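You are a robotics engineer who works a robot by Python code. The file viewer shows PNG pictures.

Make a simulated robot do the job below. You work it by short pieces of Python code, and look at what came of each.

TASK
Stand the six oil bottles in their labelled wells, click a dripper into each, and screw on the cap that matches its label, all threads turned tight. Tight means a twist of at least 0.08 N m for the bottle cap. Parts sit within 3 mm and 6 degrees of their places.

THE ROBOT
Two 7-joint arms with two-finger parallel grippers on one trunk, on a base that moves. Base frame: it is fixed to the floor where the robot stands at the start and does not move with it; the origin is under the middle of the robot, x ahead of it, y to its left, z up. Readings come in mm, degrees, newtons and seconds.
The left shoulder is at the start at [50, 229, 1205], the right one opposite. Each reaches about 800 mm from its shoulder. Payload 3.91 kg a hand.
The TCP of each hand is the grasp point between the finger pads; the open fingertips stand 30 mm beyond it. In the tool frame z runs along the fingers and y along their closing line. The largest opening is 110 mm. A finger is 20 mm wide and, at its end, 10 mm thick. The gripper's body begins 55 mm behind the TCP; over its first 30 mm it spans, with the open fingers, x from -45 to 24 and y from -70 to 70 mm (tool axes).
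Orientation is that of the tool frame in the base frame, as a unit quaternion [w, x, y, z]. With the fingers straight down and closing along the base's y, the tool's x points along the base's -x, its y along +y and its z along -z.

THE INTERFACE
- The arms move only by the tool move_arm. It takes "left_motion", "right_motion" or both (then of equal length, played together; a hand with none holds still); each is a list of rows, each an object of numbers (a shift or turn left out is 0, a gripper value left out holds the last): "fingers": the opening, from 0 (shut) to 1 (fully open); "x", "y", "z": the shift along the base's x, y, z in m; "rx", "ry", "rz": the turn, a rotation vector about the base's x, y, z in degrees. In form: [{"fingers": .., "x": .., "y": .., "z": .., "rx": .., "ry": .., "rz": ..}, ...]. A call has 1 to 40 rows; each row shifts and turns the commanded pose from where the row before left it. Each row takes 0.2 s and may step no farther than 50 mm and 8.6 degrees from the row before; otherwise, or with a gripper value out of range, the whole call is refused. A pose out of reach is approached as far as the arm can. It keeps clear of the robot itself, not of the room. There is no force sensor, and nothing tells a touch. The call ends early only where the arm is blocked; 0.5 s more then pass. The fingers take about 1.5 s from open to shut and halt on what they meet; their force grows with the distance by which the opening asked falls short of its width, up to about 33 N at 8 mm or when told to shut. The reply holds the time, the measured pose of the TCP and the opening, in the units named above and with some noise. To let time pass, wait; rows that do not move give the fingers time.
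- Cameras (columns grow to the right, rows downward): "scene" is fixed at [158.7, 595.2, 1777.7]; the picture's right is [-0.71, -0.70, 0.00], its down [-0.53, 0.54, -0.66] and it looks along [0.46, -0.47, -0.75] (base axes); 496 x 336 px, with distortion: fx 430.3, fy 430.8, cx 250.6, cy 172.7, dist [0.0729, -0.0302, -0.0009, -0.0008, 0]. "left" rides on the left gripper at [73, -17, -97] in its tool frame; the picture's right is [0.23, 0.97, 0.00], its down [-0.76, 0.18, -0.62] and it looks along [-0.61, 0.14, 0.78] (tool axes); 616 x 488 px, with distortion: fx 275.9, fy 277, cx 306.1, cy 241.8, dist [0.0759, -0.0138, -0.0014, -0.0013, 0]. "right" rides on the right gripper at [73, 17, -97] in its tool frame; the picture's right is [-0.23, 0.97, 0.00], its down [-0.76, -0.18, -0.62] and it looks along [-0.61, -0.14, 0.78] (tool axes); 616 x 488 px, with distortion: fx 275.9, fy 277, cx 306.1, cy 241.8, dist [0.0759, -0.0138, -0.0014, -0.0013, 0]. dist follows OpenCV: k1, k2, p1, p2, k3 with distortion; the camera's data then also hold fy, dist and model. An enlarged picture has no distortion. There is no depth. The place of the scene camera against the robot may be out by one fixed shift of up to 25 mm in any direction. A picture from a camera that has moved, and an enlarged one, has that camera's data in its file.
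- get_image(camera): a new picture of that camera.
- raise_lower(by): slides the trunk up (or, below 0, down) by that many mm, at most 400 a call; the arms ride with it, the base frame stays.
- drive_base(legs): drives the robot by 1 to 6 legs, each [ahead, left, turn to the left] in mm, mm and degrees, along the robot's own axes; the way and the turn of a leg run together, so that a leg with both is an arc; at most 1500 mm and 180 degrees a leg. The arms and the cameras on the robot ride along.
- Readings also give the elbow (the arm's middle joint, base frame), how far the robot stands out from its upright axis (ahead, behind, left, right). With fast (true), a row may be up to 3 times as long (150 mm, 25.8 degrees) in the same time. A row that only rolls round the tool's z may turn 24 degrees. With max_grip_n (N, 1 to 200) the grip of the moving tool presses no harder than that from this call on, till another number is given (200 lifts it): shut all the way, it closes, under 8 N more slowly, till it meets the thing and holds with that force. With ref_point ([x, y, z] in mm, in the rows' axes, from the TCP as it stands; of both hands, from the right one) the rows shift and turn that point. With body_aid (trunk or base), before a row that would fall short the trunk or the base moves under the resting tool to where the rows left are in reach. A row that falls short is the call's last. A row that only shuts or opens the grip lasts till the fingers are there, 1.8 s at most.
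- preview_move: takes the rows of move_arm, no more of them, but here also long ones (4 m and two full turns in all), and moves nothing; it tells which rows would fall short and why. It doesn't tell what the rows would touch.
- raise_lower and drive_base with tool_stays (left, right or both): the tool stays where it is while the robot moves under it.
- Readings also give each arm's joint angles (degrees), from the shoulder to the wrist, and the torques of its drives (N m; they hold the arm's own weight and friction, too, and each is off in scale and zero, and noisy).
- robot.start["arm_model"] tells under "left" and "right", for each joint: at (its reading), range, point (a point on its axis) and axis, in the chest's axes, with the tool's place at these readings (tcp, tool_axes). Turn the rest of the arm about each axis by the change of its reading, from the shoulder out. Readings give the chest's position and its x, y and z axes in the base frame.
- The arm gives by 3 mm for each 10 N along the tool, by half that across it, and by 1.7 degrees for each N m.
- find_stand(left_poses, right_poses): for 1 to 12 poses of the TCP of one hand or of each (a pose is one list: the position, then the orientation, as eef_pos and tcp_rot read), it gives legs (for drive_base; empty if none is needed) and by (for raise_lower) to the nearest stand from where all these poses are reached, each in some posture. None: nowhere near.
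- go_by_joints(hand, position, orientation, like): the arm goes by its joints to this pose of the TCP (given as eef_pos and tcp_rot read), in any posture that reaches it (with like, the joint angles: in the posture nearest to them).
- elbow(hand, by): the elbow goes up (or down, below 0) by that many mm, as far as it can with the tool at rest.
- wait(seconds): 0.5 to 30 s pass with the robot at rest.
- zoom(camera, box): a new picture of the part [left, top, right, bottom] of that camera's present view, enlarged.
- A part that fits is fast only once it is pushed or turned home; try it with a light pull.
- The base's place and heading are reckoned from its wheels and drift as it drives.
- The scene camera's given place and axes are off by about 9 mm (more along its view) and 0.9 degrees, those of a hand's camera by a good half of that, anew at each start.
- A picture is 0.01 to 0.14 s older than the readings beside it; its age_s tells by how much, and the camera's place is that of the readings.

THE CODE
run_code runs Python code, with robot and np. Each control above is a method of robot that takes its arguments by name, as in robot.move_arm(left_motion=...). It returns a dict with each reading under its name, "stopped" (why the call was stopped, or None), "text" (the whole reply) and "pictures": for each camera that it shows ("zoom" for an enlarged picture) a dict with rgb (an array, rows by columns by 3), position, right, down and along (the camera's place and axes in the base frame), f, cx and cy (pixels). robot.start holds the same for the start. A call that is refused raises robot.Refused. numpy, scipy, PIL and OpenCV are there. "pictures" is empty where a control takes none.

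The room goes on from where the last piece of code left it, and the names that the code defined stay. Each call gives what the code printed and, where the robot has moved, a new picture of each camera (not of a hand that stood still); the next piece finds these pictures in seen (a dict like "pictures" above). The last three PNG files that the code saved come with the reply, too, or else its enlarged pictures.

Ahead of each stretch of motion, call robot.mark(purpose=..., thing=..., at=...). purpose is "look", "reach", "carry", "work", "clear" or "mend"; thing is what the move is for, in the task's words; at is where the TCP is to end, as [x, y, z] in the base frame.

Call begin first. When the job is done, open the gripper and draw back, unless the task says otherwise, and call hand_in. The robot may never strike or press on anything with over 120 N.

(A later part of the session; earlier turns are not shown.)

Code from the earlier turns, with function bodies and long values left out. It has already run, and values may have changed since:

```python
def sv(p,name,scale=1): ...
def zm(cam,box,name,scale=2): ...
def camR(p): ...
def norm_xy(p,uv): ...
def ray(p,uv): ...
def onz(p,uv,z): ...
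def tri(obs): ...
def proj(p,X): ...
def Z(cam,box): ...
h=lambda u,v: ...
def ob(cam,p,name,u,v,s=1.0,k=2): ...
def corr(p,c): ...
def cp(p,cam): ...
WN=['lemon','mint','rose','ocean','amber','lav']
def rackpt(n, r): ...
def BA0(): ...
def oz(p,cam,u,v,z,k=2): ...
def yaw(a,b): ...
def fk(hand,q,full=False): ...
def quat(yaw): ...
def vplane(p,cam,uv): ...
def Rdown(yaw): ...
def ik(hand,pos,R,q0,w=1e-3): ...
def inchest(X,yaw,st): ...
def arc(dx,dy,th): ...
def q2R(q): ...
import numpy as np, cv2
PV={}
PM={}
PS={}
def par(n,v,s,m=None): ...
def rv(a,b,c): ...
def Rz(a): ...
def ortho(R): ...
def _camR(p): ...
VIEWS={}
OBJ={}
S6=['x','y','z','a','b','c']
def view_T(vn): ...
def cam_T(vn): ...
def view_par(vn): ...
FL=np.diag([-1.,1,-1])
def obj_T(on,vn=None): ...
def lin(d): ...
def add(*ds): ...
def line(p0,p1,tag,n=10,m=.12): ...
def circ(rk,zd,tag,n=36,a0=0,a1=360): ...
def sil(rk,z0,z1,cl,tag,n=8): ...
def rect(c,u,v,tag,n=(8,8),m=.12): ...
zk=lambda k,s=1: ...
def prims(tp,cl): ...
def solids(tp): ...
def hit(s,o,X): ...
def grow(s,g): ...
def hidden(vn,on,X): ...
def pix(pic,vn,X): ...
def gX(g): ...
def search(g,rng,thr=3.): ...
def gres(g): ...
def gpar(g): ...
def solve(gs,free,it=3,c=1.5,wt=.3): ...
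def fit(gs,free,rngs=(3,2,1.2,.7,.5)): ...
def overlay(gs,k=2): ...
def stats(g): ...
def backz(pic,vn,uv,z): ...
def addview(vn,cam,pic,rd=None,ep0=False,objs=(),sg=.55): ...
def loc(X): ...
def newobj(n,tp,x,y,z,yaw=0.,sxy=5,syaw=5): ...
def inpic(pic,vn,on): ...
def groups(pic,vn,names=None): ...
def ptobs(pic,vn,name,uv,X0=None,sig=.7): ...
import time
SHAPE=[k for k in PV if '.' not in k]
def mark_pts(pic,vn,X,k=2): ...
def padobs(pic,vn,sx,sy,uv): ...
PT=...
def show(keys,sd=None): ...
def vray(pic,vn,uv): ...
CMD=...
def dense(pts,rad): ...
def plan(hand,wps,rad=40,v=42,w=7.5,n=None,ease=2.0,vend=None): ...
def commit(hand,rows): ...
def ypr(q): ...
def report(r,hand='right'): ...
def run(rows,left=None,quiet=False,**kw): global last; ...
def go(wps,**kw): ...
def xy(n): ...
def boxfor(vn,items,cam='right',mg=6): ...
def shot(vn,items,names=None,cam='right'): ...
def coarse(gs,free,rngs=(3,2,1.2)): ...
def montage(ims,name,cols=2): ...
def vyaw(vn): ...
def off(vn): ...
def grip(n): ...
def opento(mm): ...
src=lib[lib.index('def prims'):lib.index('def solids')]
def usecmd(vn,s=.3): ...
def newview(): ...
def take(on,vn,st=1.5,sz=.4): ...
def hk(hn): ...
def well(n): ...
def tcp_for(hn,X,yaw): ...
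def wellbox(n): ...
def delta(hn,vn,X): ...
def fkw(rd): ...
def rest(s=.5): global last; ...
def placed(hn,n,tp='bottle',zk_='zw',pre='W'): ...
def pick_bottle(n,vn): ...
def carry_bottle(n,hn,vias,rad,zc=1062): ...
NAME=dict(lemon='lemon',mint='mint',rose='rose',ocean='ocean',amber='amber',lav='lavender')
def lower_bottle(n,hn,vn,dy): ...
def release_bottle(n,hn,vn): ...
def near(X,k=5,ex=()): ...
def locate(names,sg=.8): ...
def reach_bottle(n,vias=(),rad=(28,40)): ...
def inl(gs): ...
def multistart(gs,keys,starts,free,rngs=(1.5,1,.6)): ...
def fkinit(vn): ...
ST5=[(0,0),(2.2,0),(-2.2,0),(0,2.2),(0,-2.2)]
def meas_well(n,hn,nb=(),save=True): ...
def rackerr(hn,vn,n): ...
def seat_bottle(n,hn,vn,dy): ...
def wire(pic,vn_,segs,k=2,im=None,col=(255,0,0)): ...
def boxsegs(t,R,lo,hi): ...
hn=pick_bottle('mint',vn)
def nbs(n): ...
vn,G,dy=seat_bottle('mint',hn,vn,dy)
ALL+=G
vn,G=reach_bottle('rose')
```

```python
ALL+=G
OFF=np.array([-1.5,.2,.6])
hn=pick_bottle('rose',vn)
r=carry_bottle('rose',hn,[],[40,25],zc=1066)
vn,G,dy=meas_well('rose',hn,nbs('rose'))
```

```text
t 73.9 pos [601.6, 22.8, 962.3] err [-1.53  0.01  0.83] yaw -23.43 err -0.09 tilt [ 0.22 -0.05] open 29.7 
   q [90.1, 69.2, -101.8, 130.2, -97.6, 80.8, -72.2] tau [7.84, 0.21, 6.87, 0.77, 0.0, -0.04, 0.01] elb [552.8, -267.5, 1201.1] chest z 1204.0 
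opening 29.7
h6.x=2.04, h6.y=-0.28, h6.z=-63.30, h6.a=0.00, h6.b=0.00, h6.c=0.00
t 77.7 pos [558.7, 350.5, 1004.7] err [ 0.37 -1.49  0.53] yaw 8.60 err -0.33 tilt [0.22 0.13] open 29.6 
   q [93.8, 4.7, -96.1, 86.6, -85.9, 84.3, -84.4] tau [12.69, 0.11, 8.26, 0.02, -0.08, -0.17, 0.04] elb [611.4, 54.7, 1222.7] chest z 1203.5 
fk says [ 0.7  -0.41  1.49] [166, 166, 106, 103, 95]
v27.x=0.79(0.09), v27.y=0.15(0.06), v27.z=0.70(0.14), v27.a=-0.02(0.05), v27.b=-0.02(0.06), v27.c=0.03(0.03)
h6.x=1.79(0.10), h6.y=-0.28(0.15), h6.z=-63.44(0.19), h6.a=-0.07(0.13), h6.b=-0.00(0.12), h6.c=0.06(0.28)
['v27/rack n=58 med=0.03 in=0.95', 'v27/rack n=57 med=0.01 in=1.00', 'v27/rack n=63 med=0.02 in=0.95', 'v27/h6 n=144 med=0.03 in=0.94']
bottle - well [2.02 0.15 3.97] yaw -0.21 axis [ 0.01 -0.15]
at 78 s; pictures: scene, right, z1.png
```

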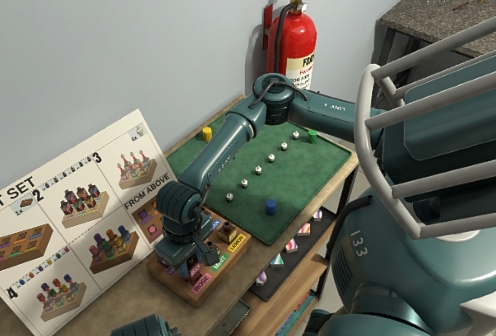

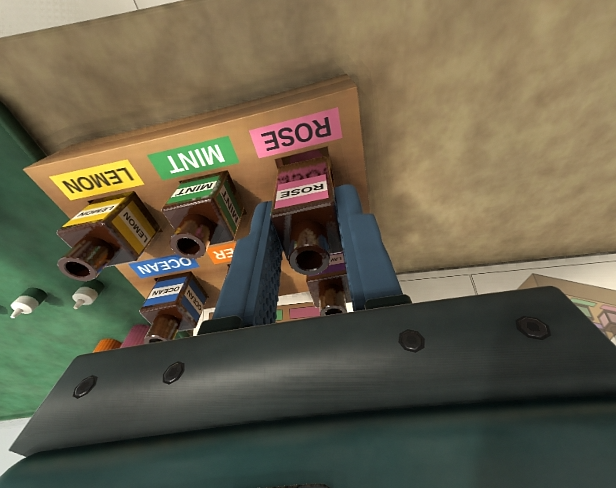

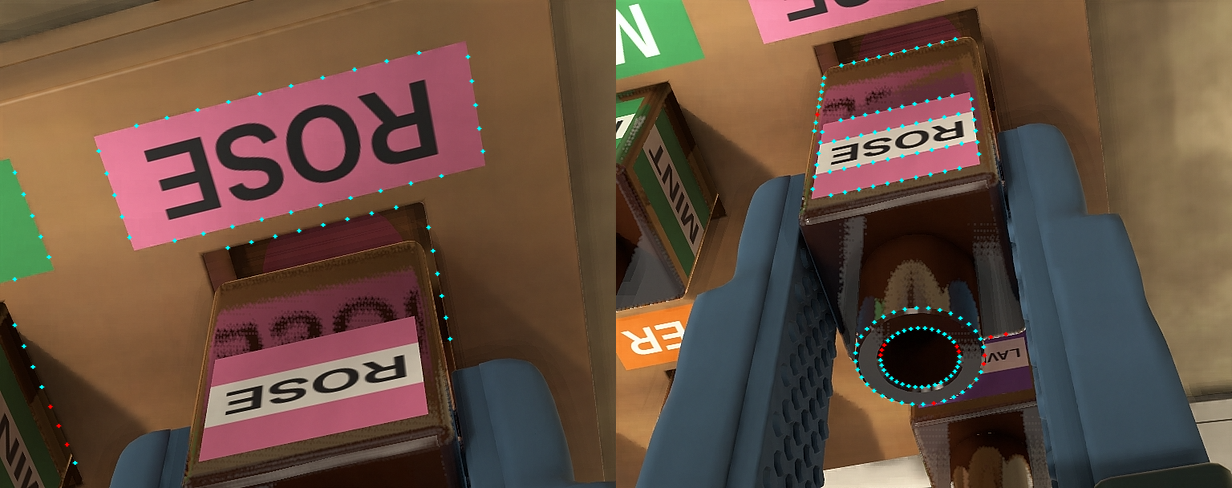

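```python
ALL+=G
vn,G,dy=seat_bottle('rose',hn,vn,dy)
ALL+=G
Gw=[]
for m in('mint','lemon','ocean'): Gw+=shot(vn,['W'+m])
ps=Z('scene',[150,200,250,300]); 
coarse(Gw,lambda k:k[0]=='W',(1.5,1)); ALL+=Gw
t0=time.time()
ALL=[g for g in ALL if g['view']!='v14']
for v_ in('v2','v3'): 
    for k in 'xyz': PS[v_+'.'+k]=.8
for k in 'xyz': PS['v4.'+k]=.9; PS['r1.'+k]=.8
for g in ALL: search(g,.5)
sd=solve(ALL+PT,lambda k:True,it=3,c=1.); print(time.time()-t0)
show(SHAPE+['zw','padw','pady','padz'],sd); show(['right.'+k for k in S6+['f']]+['rack.x','rack.y','rack.c'],sd)
for m in WN[:2]+WN[3:]: print(m,xy('W'+m)-well(m)[:2],PV['W'+m+'.c'])
for i in range(1,7): print(xy('d%d'%i))
print([ (v_,np.round([PV[v_+'.'+k] for k in 'xyz'],1).tolist()) for v_ in VIEWS if v_[0]=='v'])
```

```text
t 78.2 pos [557.6, 350.8, 1002.6] err [ 0.79 -1.08  0.9 ] yaw 8.72 err -0.22 tilt [0.23 0.02] open 29.6 
   q [93.6, 4.6, -96.2, 86.8, -86.0, 84.2, -84.1] tau [12.84, 0.26, 8.7, -0.2, -0.03, -0.11, 0.02] elb [614.3, 54.4, 1221.5] chest z 1203.5 
fk says [ 0.17 -0.4   1.99] [166, 166, 99, 97, 97]
v28.x=0.40(0.09), v28.y=0.31(0.06), v28.z=1.40(0.14), v28.a=-0.01(0.05), v28.b=-0.02(0.06), v28.c=-0.01(0.03)
h6.x=1.80(0.09), h6.y=-0.32(0.16), h6.z=-63.49(0.18), h6.a=-0.11(0.14), h6.b=0.04(0.12), h6.c=0.02(0.28)
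['v28/rack n=57 med=0.03 in=0.93', 'v28/rack n=57 med=0.01 in=1.00', 'v28/rack n=62 med=0.02 in=0.94', 'v28/h6 n=144 med=0.03 in=0.94']
bottle - well [0.15 0.11 2.15] yaw -0.24 axis [ 0.02 -0.07]
t 79.4 pos [556.9, 350.9, 978.2] err [ 0.18 -0.91  0.44] yaw 9.18 err 0.12 tilt [0.21 0.25] open 29.6 
   q [91.9, 4.1, -98.7, 86.2, -87.5, 81.4, -84.6] tau [11.54, 0.23, 7.08, -0.24, -0.1, -0.33, 0.0] elb [614.1, 62.5, 1212.4] chest z 1206.5 
dtau [-1.3  -0.03 -1.62 -0.04 -0.07 -0.22 -0.02]
fk says [0.42 0.85 4.2 ] [158, 158, 158, 99, 92]
v29.x=0.13(0.07), v29.y=1.12(0.05), v29.z=2.29(0.14), v29.a=-0.04(0.05), v29.b=-0.03(0.06), v29.c=0.01(0.03)
h6.x=1.90(0.12), h6.y=-0.32(0.21), h6.z=-63.30(0.19), h6.a=-0.14(0.18), h6.b=-0.17(0.15), h6.c=0.03(0.31)
['v29/rack n=48 med=0.05 in=0.92', 'v29/rack n=58 med=0.01 in=1.00', 'v29/rack n=60 med=0.03 in=0.95', 'v29/h6 n=128 med=0.02 in=0.94']
bottle - well [ -0.19   0.85 -20.73] yaw 0.29 axis [-0.12 -0.04]
5.651819229125977
px=72.01(0.07), py=62.04(0.06), w=32.05(0.03), lo=26.96(0.03), lh=16.01(0.02), lw=50.02(0.05), lz=0.59(0.03), zr=936.62(0.24), zm=897.79(0.25), zd=907.75(0.25), bw=29.40(0.08), bws=28.79(0.04), bh=52.21(0.13), bn=70.68(0.08), nr=8.73(0.01), br=5.35(0.01), blo=0.48(0.04), blz=37.10(0.07), blw=25.06(0.04), blh=24.13(0.04), bwh=9.76(0.04), cr=12.94(0.02), ct=12.42(0.04), ch=34.85(0.07), fr=8.13(0.01), fh=7.72(0.06), bwt=29.02(0.14), zw=915.88(0.23), padw=9.54(0.08), pady=55.16(0.15), padz=29.85(0.32)
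right.x=-1.12(0.10), right.y=-2.83(0.18), right.z=1.76(0.25), right.a=0.32(0.03), right.b=0.09(0.03), right.c=0.18(0.04), right.f=-0.04(0.05), rack.x=604.39(0.26), rack.y=296.00(0.20), rack.c=8.95(0.04)
lemon [ 0.35 -0.73] 8.939481058969513
mint [-0.4 -0.8] 8.826449472412028
ocean [-0.06  0.89] 9.146853776572803
amber [ 0.   -0.09] 8.934456739660927
lav [-0.3   0.29] 8.934456739660927
[676.6  130.25]
[682.95  70.48]
[689.28  10.77]
[695.67 -48.97]
[ 702.03 -108.69]
[ 708.37 -168.42]
[('v2', [0.4, -0.5, -1.3]), ('v3', [0.3, 0.0, -0.6]), ('v4', [-0.8, -1.4, 0.3]), ('v5', [-0.7, 0.1, -0.7]), ('v6', [-0.0, 0.8, -1.1]), ('v7', [-0.3, 1.3, -0.4]), ('v8', [-0.4, 1.3, -0.3]), ('v9', [-0.3, 1.4, 0.3]), ('v10', [0.7, 0.1, -1.5]), ('v11', [0.1, 1.0, -0.2]), ('v12', [0.2, 0.3, 0.5]), ('v13', [-0.7, 0.3, -0.2]), ('v14', [0.4, -0.0, -0.2]), ('v15', [-1.9, -1.0, -1.4]), ('v16', [-1.5, -0.5, -0.7]), ('v17', [-1.7, -0.7, 0.2]), ('v18', [1.0, 0.3, 1.5]), ('v19', [-1.3, 0.1, 0.7]), ('v20', [-0.9, -0.1, 0.8]), ('v21', [-0.5, -1.1, 1.7]), ('v22', [1.0, -1.6, -0.6]), ('v23', [1.4, 1.4, 1.0]), ('v24', [1.3, 0.7, 1.0]), ('v25', [0.8, 0.0, 1.8]), ('v26', [-1.3, 1.2, -0.4]), ('v27', [1.1, -0.4, -0.1]), ('v28', [0.7, -0.3, 0.6]), ('v29', [0.4, 0.5, 1.6])]
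at 79 s; pictures: scene, right, z1.png
```

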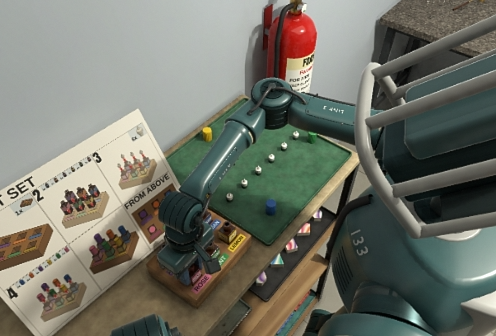

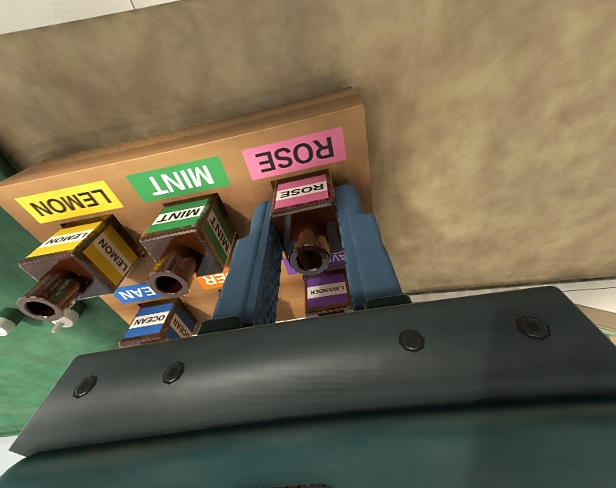

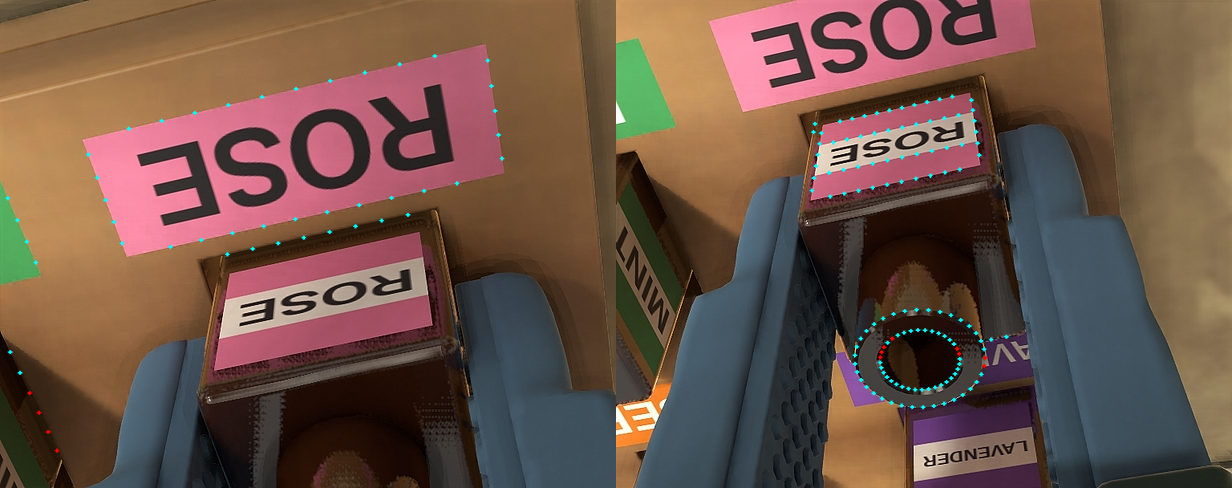

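```python
for m in('amber','lav'):
    for k in 'xy': PM['W%s.%s'%(m,k)]=PV['W%s.%s'%(m,k)]
FKO=np.mean([view_T(v_)[0]-fkw(VIEWS[v_]['rd']) for v_ in VIEWS if v_[0]=='v' and v_ not in('v7','v8','v14')],0); print(FKO)
src2=src.replace("+sil('fr',{},zk('fh'),cl,'fside',5)","+sil('fr',{},zk('fh'),cl,'fside',5)+[circ('tr',zk('th'),'tip',12),circ('nb',zk('fh'),'nbase',12,ph-70,ph+70)]\n        for s_ in(-1,1):\n            u_=np.array([np.cos(np.radians(ph+s_*95)),np.sin(np.radians(ph+s_*95)),0]); L+=[line({'nb':u_,'fh':[0,0,1]},{'tr':u_,'th':[0,0,1]},'nside',6)]")
exec(src2); par('tr',1.6,.3);par('th',17.8,1);par('nb',3.,.4)
def solids(tp):
    if tp=='rack': return [('b',[-PV['px']/2-42,-97,-41],[PV['px']/2+30,97,-.3])]
    if tp=='bottle': w=PV['bw']/2-.7; return [('b',[-w,-w,.5],[w,w,PV['bh']-.7]),('c',PV['nr']-.3,PV['bh']-1,PV['bn']-.3)]
    if tp=='cap': return [('c',PV['cr']-.7,.3,PV['ch']-.5)]
    if tp=='drip': return [('c',PV['fr']-.3,.3,PV['fh']-.3),('c',1.35,PV['fh'],PV['th']-.3),('c',2.,PV['fh'],PV['fh']+5)]
Gd=[g for g in ALL if OBJ[g['obj']]['type']=='drip' and g['view'][0]=='v']
sd=fit(Gd,lambda k:k in('tr','th','nb'),(1,.6,.4)); show(['tr','th','nb'],sd)
sv(overlay([g for g in Gd if g['view']=='v3' and g['obj']=='d5'],1),'z2.png')
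release_bottle('rose',hn,vn)
YD=9.
ZG=31.5   # TCP above the collar's underside
def reach_drip(i,f0):
    b=xy('d%d'%i);c=CMD['right'];p=c['p']
    robot.mark(purpose='reach',thing='dripper',at=[float(b[0]),float(b[1]),float(PV['zd']+ZG)])
    go([(p[0],p[1],1052,c['yaw'],f0),(*b,1040,YD,30),(*b,PV['zd']+ZG+.5,YD,30)],rad=[25,70],v=36,ease=3)
    return look_drip(i)
def inhand(on,vn):
    t,_=obj_T(on,vn); tt,tR=view_T(vn); return (tR@FL).T@(t-tt)
def look_drip(i):
    vn=newview(); usecmd(vn,1.); e=fkinit(vn); G=[]
    for m in near(xy('d%d'%i),4): G+=shot(vn,[m])
    sc=multistart(G,[vn+'.x',vn+'.y'],ST5,lambda k:k.startswith(vn+'.') and k[-1] in 'xyz')
    sd=fit(G,lambda k:k.startswith(vn+'.'),(.6,.4)); print('fk says',e,sc); show([vn+'.'+k for k in S6],sd); print([stats(g) for g in G]); print('in hand',inhand('d%d'%i,vn))
    sv(overlay(G[:1],1),'z1.png'); return vn,G
vn,G=reach_drip(1,44)
```

```text
[-0.46  1.03 -0.14]
tr=1.50(0.01), th=18.10(0.04), nb=2.93(0.03)
t 83.1 pos [678.2, 129.2, 939.5] err [ 1.6  -1.05 -0.25] yaw 9.18 err 0.18 tilt [-0.02  0.23] open 30.3 
   q [87.5, 44.9, -100.7, 103.7, -94.5, 78.4, -107.1] tau [11.74, 0.19, 8.11, 0.67, -0.06, -0.15, 0.04] elb [619.6, -155.9, 1195.3] chest z 1206.5 
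fk says [1.65 0.32 0.42] [152, 152, 57, 51, 45]
v30.x=1.23(0.08), v30.y=0.28(0.04), v30.z=-0.02(0.11), v30.a=0.03(0.06), v30.b=-0.05(0.06), v30.c=0.00(0.05)
['v30/d1 n=80 med=0.03 in=0.94', 'v30/d2 n=75 med=0.03 in=0.99', 'v30/Crose n=11 med=0.12 in=1.00', 'v30/Camber n=0 med=0.00 in=0.00']
in hand [ -1.17  -0.13 -31.99]
at 83 s; pictures: scene, right, z2.png, z1.png
```

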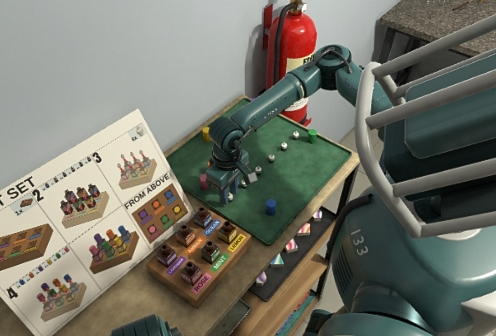

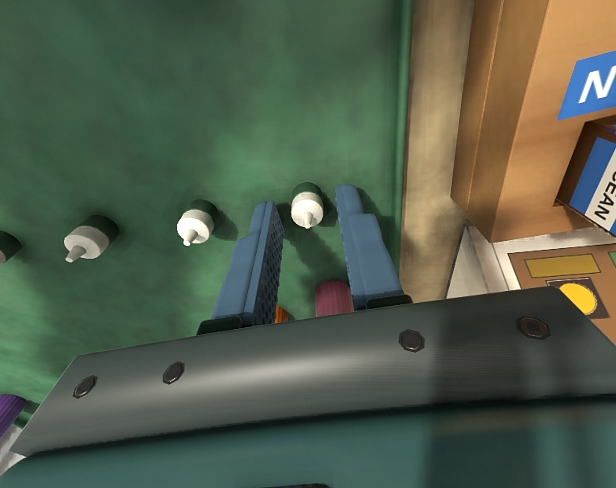

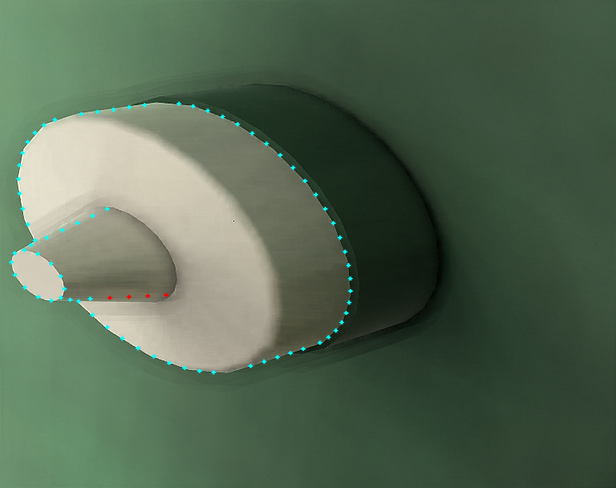

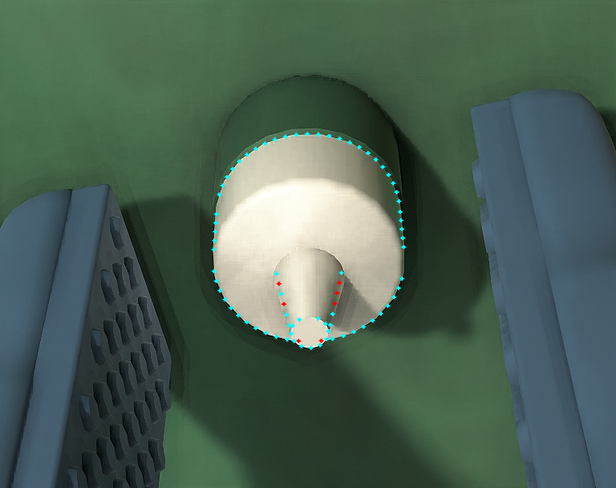

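```python
ALL+=G
src3=src2.replace("np.cos(np.radians(ph+s_*95)),np.sin(np.radians(ph+s_*95))","np.cos(np.radians(ph+s_*fi)),np.sin(np.radians(ph+s_*fi))").replace("        for s_ in(-1,1):\n","        fi=np.degrees(np.arccos(np.clip((28-cl[2])*.15/np.hypot(cl[0],cl[1]),-.9,.9)))\n        for s_ in(-1,1):\n").replace("{'nb':u_,'fh':[0,0,1]}","{'nb':u_,'fh2':[0,0,1]}").replace("circ('nb',zk('fh'),","circ('nb',zk('fh2'),")
exec(src3); par('fh2',8.,.2)
Gd=[g for g in ALL if OBJ[g['obj']]['type']=='drip' and g['view'][0]=='v']
sd=fit(Gd,lambda k:k in('tr','th','nb','fh2'),(.6,.4,.3)); show(['tr','th','nb','fh2'],sd)
def pick_drip(i,vn,F=25):
    r=grip(F); hn=take('d%d'%i,vn,st=2.5); PV[hn+'.y']=PM[hn+'.y']=-.28; print('opening',r['right_opening']); return hn
def neck(n): return np.r_[xy('W'+n),PV['zw']+PV['bn']]
def carry_drip(n,hn,h=15,zc=1050):
    T=tcp_for(hn,neck(n)+[0,0,h],YD); c=CMD['right'];p=c['p']
    robot.mark(purpose='carry',thing='dripper for the %s bottle'%NAME[n],at=[float(T[0]),float(T[1]),float(T[2]-h)])
    rows,_=plan('right',[(p[0],p[1],p[2]+13,c['yaw'],0)],v=8,ease=1); rows=rows
    rows=[dict(z=.003),dict(z=.005),dict(z=.008)]
    sv_=dict(c); commit('right',rows); p=CMD['right']['p']
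    r2,_=plan('right',[(p[0],p[1],zc,YD,0),(T[0],T[1],zc+2,YD,0),(*T,YD,0)],rad=[60,12],v=36,ease=2.5); CMD['right'].update(sv_)
    return run(rows+r2)
hn=pick_drip(1,vn)
r=carry_drip('lav',hn,h=16,zc=1056)
vn=newview(); usecmd(vn,1.); print(fkinit(vn))
Gh=shot(vn,[hn]); sv(Gh[0]['pic'],'z1.png',2)
sv(Z('scene',[130,195,215,275]),'z2.png',2)
```

```text
tr=1.50(0.01), th=18.10(0.03), nb=2.98(0.03), fh2=8.96(0.10)
t 84.3 pos [678.0, 129.3, 939.5] err [ 1.4  -0.95 -0.25] yaw 9.18 err 0.18 tilt [-0.01  0.11] open 14.8 
   q [87.5, 44.9, -100.7, 103.8, -94.5, 78.3, -107.0] tau [11.63, 0.3, 8.19, 0.5, -0.02, -0.04, 0.0] elb [619.6, -155.9, 1195.3] chest z 1206.5 
opening 14.8
t 87.8 pos [632.3, 364.7, 1035.0] err [1.19 1.06 0.45] yaw 9.18 err 0.18 tilt [-0.01  0.11] open 14.8 
   q [95.7, 3.0, -94.7, 69.8, -82.9, 87.8, -100.0] tau [13.94, 0.33, 7.98, -0.61, 0.06, 0.1, -0.02] elb [607.3, 66.1, 1233.5] chest z 1202.5 
[ 1.34  0.58 -1.8 ]
at 88 s; pictures: scene, right, z1.png, z2.png
```

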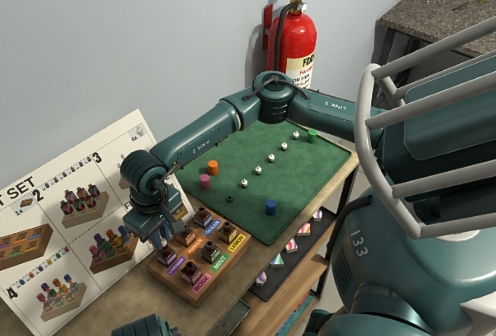

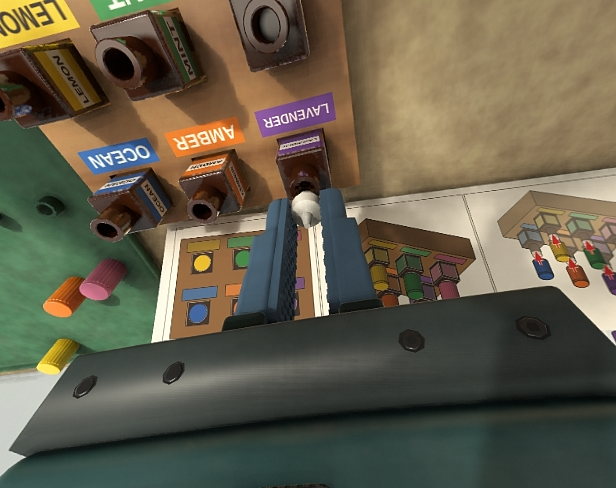

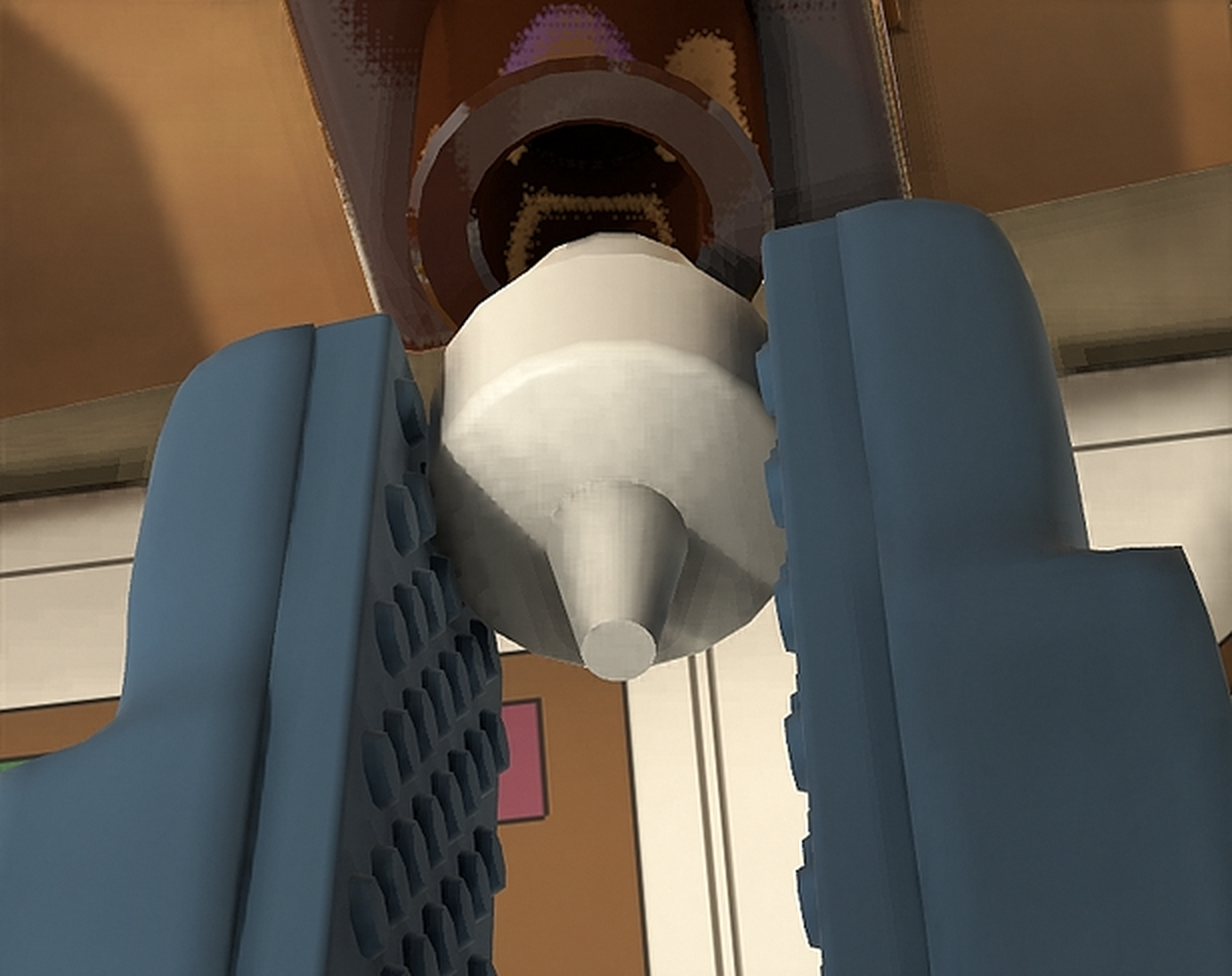

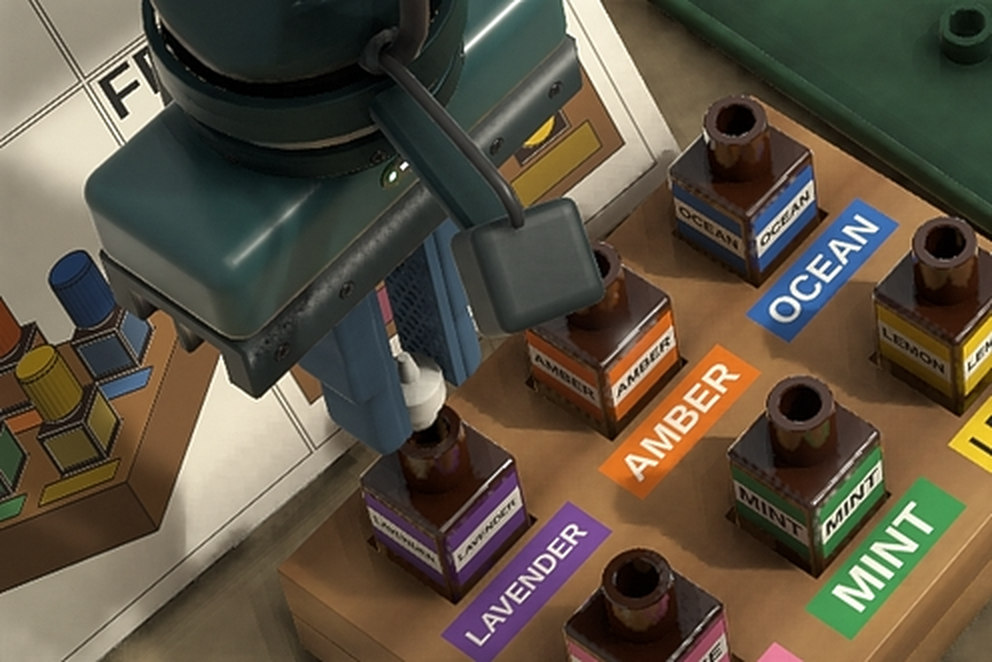

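```python
PV['fh2']=8.;PV['nb']=3.05
def labelbox(n):
    W=well(n);R=Rz(PV['rack.c']); return [W+R@[a,b,0] for a in(-36,-15) for b in(-26,26)]
def meas_neck(n,hn,save=True,full=True,quiet=False):
    vn=newview(); usecmd(vn,1.); e=fkinit(vn); on='W'+n
    Gr=[]
    for m in [n]+[m for m in WN if m!=n and WN.index(m)//3==WN.index(n)//3]: Gr+=shot(vn,[labelbox(m)],['rack'])
    for g in Gr: g['skip']=('well',)
    Gb=shot(vn,[on]); Gh=shot(vn,[hn])
    sc=multistart(Gr,[vn+'.x',vn+'.y'],ST5[:3],lambda k:k.startswith(vn+'.') and k[-1] in 'xyz')
    fit(Gr,lambda k:k.startswith(vn+'.'),(.6,))
    coarse(Gb,lambda k:k.startswith(on+'.'),(1.2,.8)); coarse(Gh,lambda k:k.startswith(hn+'.'),(1.2,.8))
    Gn=[dict(view=vn,obj=on,pic=Gh[0]['pic'])]
    sd=fit(Gr+Gb+Gh+Gn,lambda k:k.split('.')[0] in(vn,hn,on) and '.' in k,(.6,.4,.3))
    t,R=obj_T(hn,vn)
    if not quiet:
        print('fk says',e,sc);show([vn+'.'+k for k in S6],sd);show(hk(hn),sd);show([on+'.'+k for k in 'xyc'],sd);print([stats(g) for g in Gr+Gb+Gh+Gn])
    print('part - neck',t-neck(n),'axis',np.degrees(R[:2,2]),'bottle - well',xy(on)-well(n)[:2])
    if save: montage([overlay(Gb,1),overlay(Gh+Gn,1)],'z1.png')
    return vn,Gr+Gb+Gh+Gn
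vn,G=meas_neck('lav',hn)
t,R=obj_T(hn,vn); ph=np.radians(YD+180)
im=mark_pts(G[-1]['pic'],vn,[t+R@[4.8*np.cos(ph+a),4.8*np.sin(ph+a),-L] for a in np.radians([-30,0,30]) for L in(6,8,10)]); sv(im,'z2.png')
sv(Z('scene',[125,118,155,144]),'z3.png',2)
```

```text
fk says [ 1.34  0.58 -1.8 ] [96, 96, 53]
v32.x=1.62(0.12), v32.y=0.44(0.11), v32.z=-0.96(0.18), v32.a=0.02(0.05), v32.b=0.01(0.06), v32.c=-0.03(0.03)
h7.x=-1.03(0.20), h7.y=-0.22(0.15), h7.z=-32.03(0.34), h7.a=0.00(0.54), h7.b=-0.03(0.46)
Wlav.x=630.04(0.06), Wlav.y=362.74(0.08), Wlav.c=9.02(0.22)
['v32/rack n=31 med=0.01 in=1.00', 'v32/rack n=35 med=0.01 in=1.00', 'v32/rack n=34 med=0.01 in=1.00', 'v32/Wlav n=99 med=0.04 in=0.93', 'v32/h7 n=46 med=0.03 in=1.00', 'v32/Wlav n=42 med=0.04 in=0.98']
part - neck [ 1.64  0.98 15.  ] axis [ 0.11 -0.04] bottle - well [-0.26 -0.15]
at 88 s; pictures: z1.png, z2.png, z3.png
```

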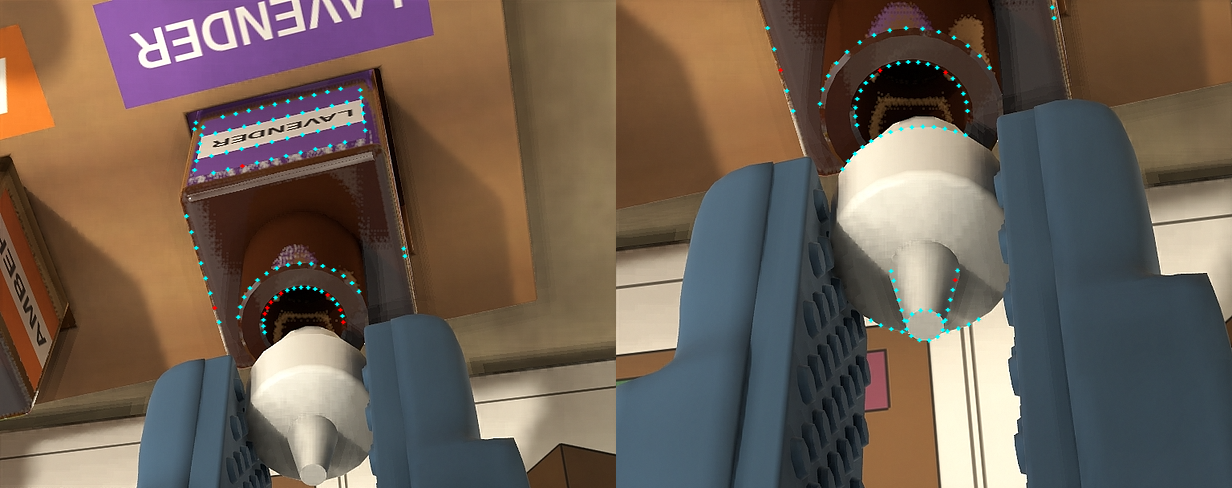

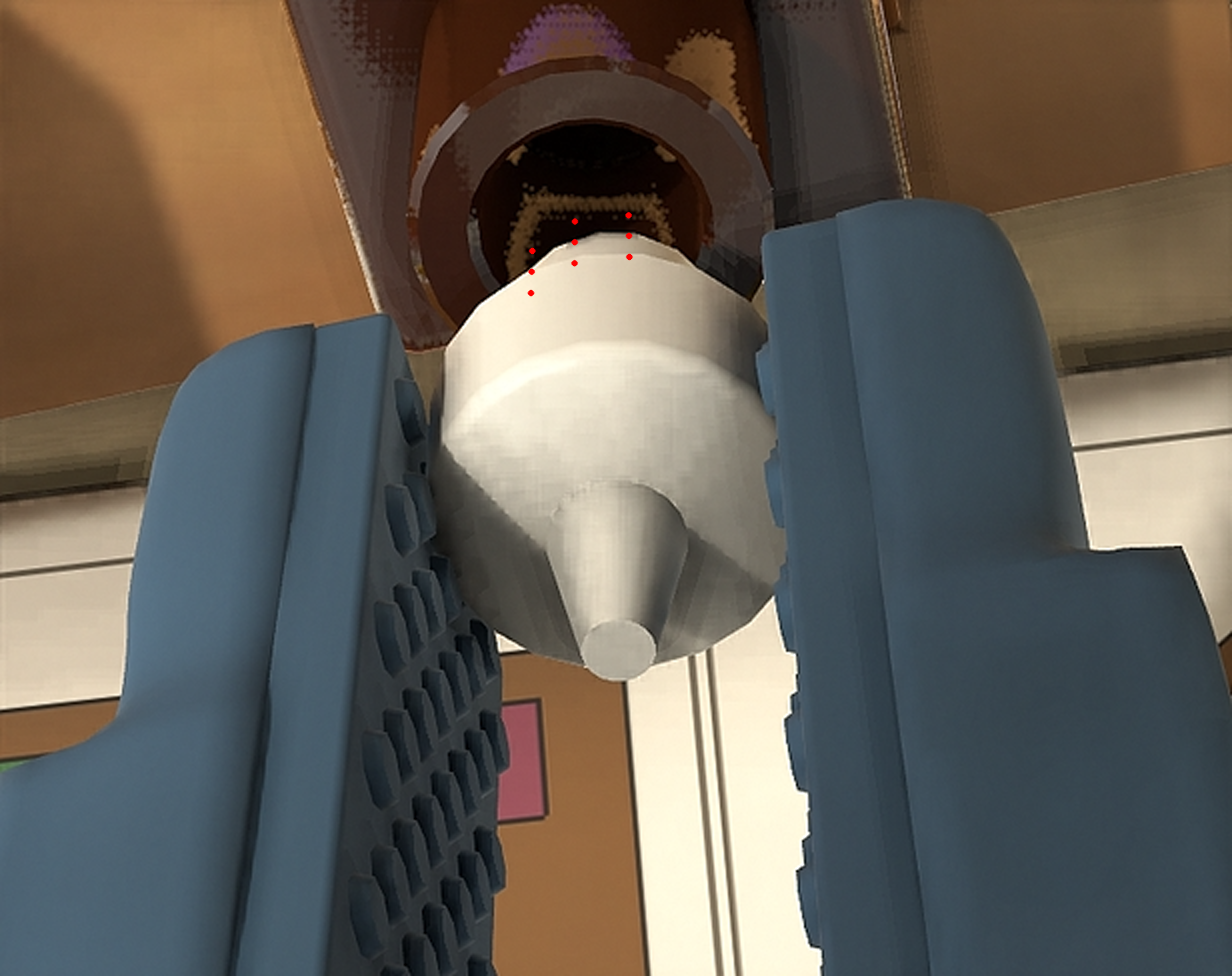

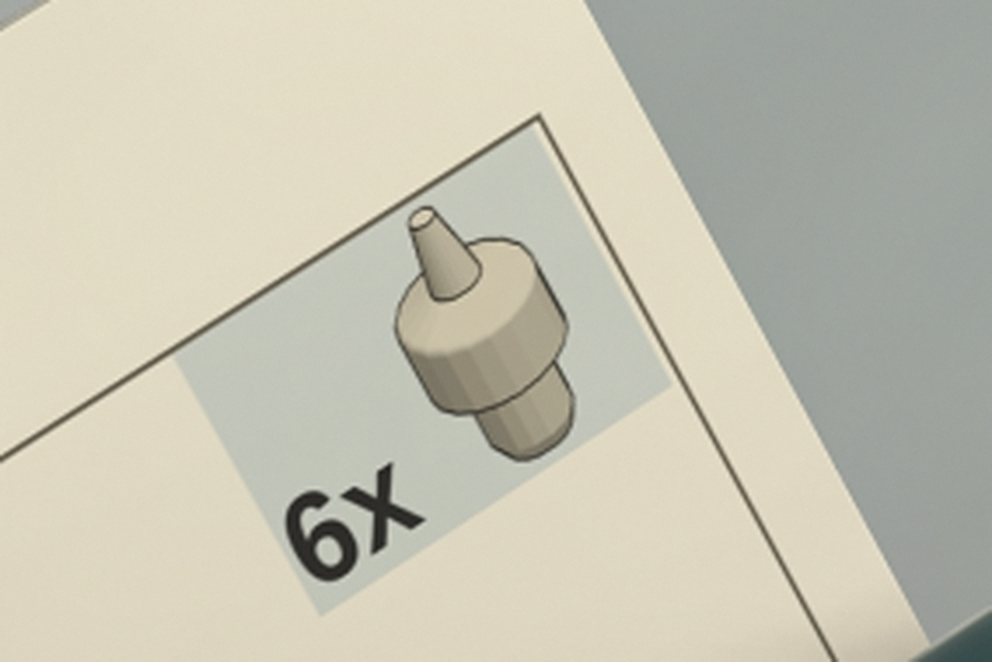

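```python
ALL+=G
def force(rd,ref):
    p,R,pts,axs=fk('right',rd['right_joint angles'],True); X=p+R@[0,0,30]
    J=np.cross(axs,(X-pts)/1e3); dt=np.array(rd['right_joint torques'])-ref['right_joint torques']
    w=1/np.array([.25,.25,.25,.25,.05,.08,.03]); F=np.linalg.lstsq(-J*w[:,None],dt*w,rcond=None)[0]; return Rz(22.75)@F
def step(d,**kw): return run([dict(x=float(d[0])/1e3,y=float(d[1])/1e3,z=float(d[2])/1e3)],**kw)
d=delta(hn,vn,neck('lav')+[0,0,11]); d[:2]*=.85
r=step(d)
vn,G=meas_neck('lav',hn)
```

```text
t 88.4 pos [630.5, 363.2, 1029.6] err [ 0.78  0.4  -0.95] yaw 9.18 err 0.18 tilt [-0.01  0.11] open 14.8 
   q [95.3, 3.1, -94.9, 70.4, -83.2, 87.4, -99.6] tau [13.63, 0.82, 7.64, -0.54, -0.01, -0.14, -0.02] elb [611.1, 61.5, 1232.0] chest z 1202.5 
fk says [ 0.49  1.08 -2.27] [95, 95, 52]
v33.x=0.81(0.12), v33.y=0.97(0.11), v33.z=-1.26(0.18), v33.a=0.03(0.06), v33.b=0.02(0.06), v33.c=0.00(0.03)
h7.x=-1.05(0.20), h7.y=-0.22(0.15), h7.z=-32.00(0.34), h7.a=-0.05(0.53), h7.b=-0.06(0.45)
Wlav.x=630.08(0.06), Wlav.y=362.62(0.09), Wlav.c=8.71(0.26)
['v33/rack n=30 med=0.01 in=1.00', 'v33/rack n=34 med=0.01 in=1.00', 'v33/rack n=33 med=0.01 in=1.00', 'v33/Wlav n=78 med=0.05 in=0.99', 'v33/h7 n=46 med=0.03 in=1.00', 'v33/Wlav n=23 med=0.09 in=0.96']
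part - neck [-0.63  0.78 10.74] axis [0.09 0.03] bottle - well [-0.23 -0.27]
at 88 s; pictures: scene, right, z1.png
```

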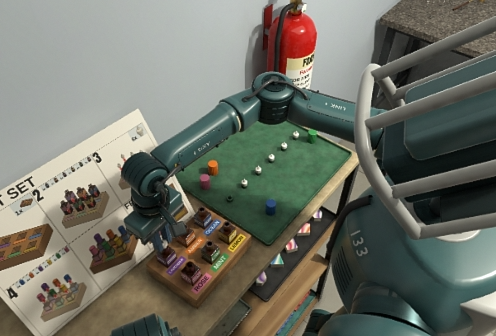

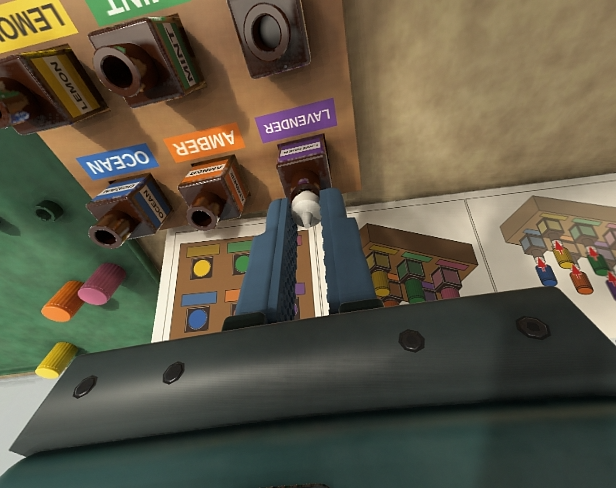

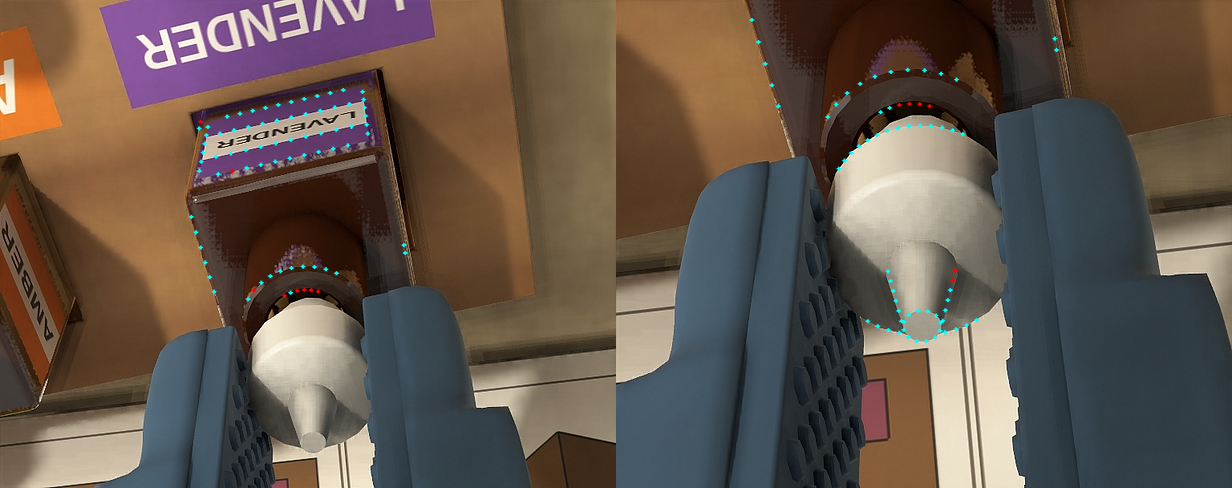

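```python
ALL+=G; ref=last
r=run([dict(x=.0006,y=-.0007,z=-.001),dict(z=-.003),dict(z=-.003)]); print('F',force(r,ref))
vn,G=meas_neck('lav',hn,quiet=True); show(hk(hn))
```

```text
t 89.3 pos [631.5, 361.5, 1023.7] err [ 1.18 -0.6   0.15] yaw 9.18 err 0.18 tilt [-0.02  0.23] open 14.8 
   q [94.7, 3.5, -95.3, 70.8, -83.7, 86.8, -99.5] tau [13.57, 0.11, 7.45, -0.56, -0.02, -0.09, 0.0] elb [611.0, 61.5, 1228.3] chest z 1202.5 
F [ 0.12 -0.11  0.35]
part - neck [-0.02 -0.49  3.8 ] axis [ 0.16 -0.07] bottle - well [-0.15 -0.68]
h7.x=-1.03, h7.y=-0.20, h7.z=-32.05, h7.a=0.05, h7.b=-0.02
at 89 s; pictures: scene, right, z1.png
```

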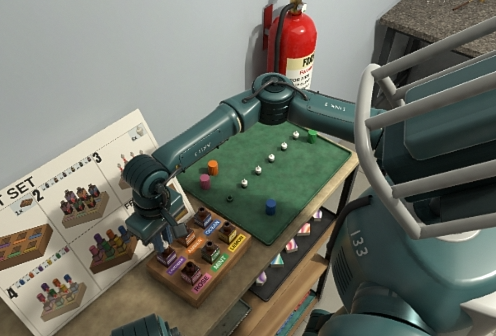

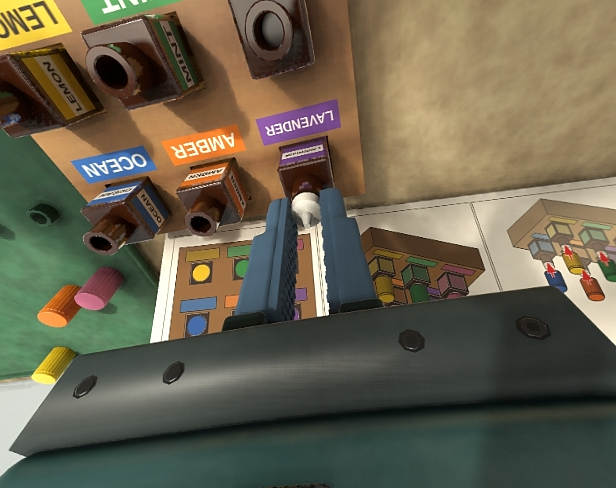

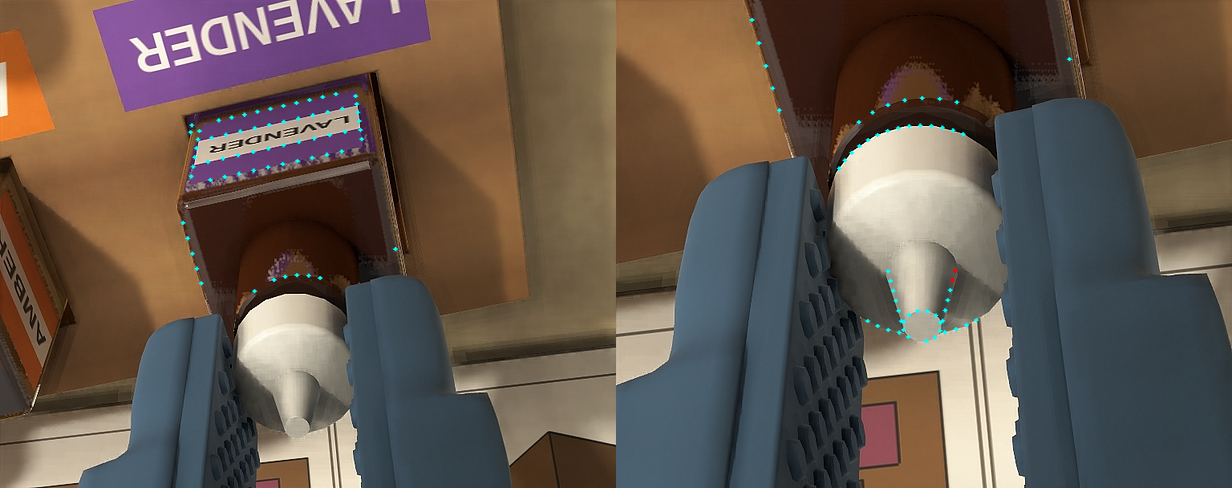

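```python
robot.mark(purpose='work',thing='dripper in the lavender bottle',at=[630,362,1016])
r=run([dict(y=.0003,z=-.003),dict(z=-.003)]); print('F',force(r,ref))
vn,G=meas_neck('lav',hn,quiet=True); show(hk(hn))
```

```text
t 89.9 pos [629.7, 363.9, 1019.0] err [-0.62  1.5   1.45] yaw 9.18 err 0.18 tilt [0.1  0.24] open 14.8 
   q [94.4, 3.3, -95.4, 70.7, -83.9, 86.4, -99.5] tau [12.09, -0.05, 6.11, -0.31, 0.0, -0.19, 0.04] elb [608.4, 62.3, 1226.1] chest z 1202.6 
F [ 0.18 -0.45  4.16]
part - neck [-0.33  0.08  0.93] axis [ 0.22 -0.09] bottle - well [-0.27 -0.31]
h7.x=-1.11, h7.y=-0.20, h7.z=-31.97, h7.a=0.00, h7.b=0.06
at 90 s; pictures: scene, z1.png
```

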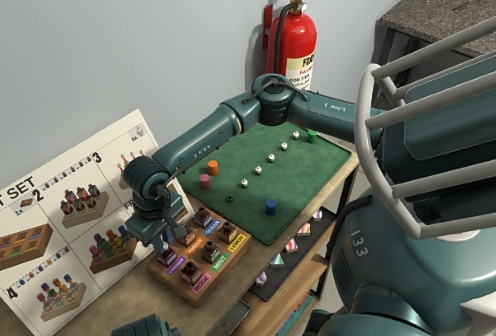

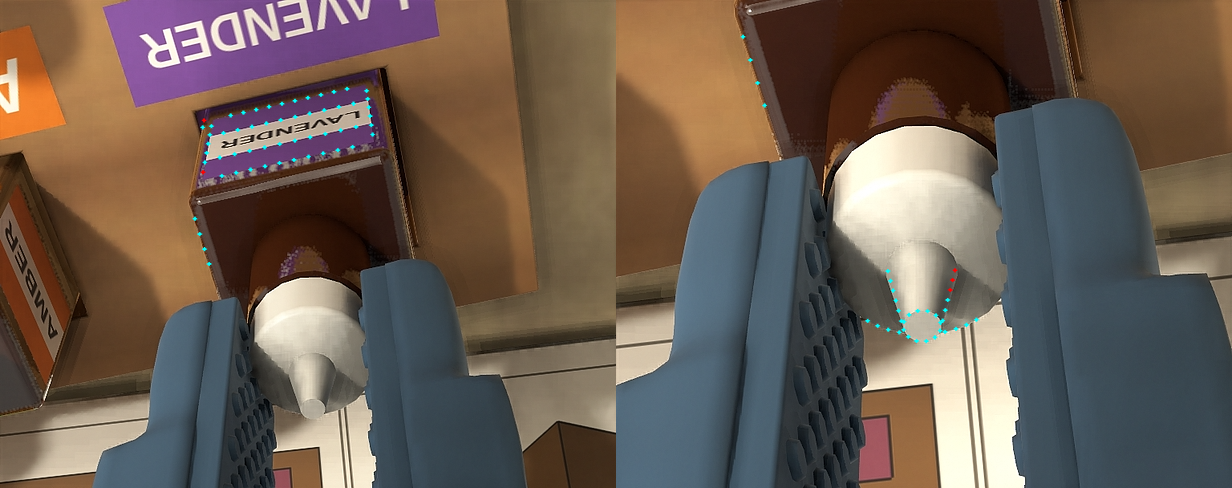

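```python
_hid=hidden
def hidden(vn,on,X):
    v=VIEWS[vn]; keep=v['objs']
    if OBJ[on]['type'] in('drip','cap') and (OBJ[on].get('held') or on[0] in 'DK'):
        t=obj_T(on,vn)[0]; v['objs']=[m for m in keep if m==on or not(m[0] in 'WD' and np.linalg.norm(xy(m)-t[:2])<12)]
    H=_hid(vn,on,X); v['objs']=keep; return H
r=run([dict(z=-.002),dict(z=-.002)]); print('F',force(r,ref))
vn,G=meas_neck('lav',hn,quiet=True); show(hk(hn))
```

```text
t 90.5 pos [631.7, 362.7, 1019.3] err [1.38 0.3  5.75] yaw 9.18 err 0.18 tilt [0.11 0.12] open 14.8 
   q [94.3, 3.2, -95.5, 70.5, -84.0, 86.4, -99.6] tau [9.7, -0.01, 4.24, -0.16, -0.08, -0.48, 0.02] elb [613.5, 63.6, 1225.2] chest z 1202.8 
F [-0.29 -1.51 10.3 ]
part - neck [ 0.33  0.18 -0.24] axis [ 0.03 -0.12] bottle - well [-0.31 -0.25]
h7.x=-1.02, h7.y=-0.20, h7.z=-32.04, h7.a=0.03, h7.b=-0.06
at 91 s; pictures: scene, z1.png
```

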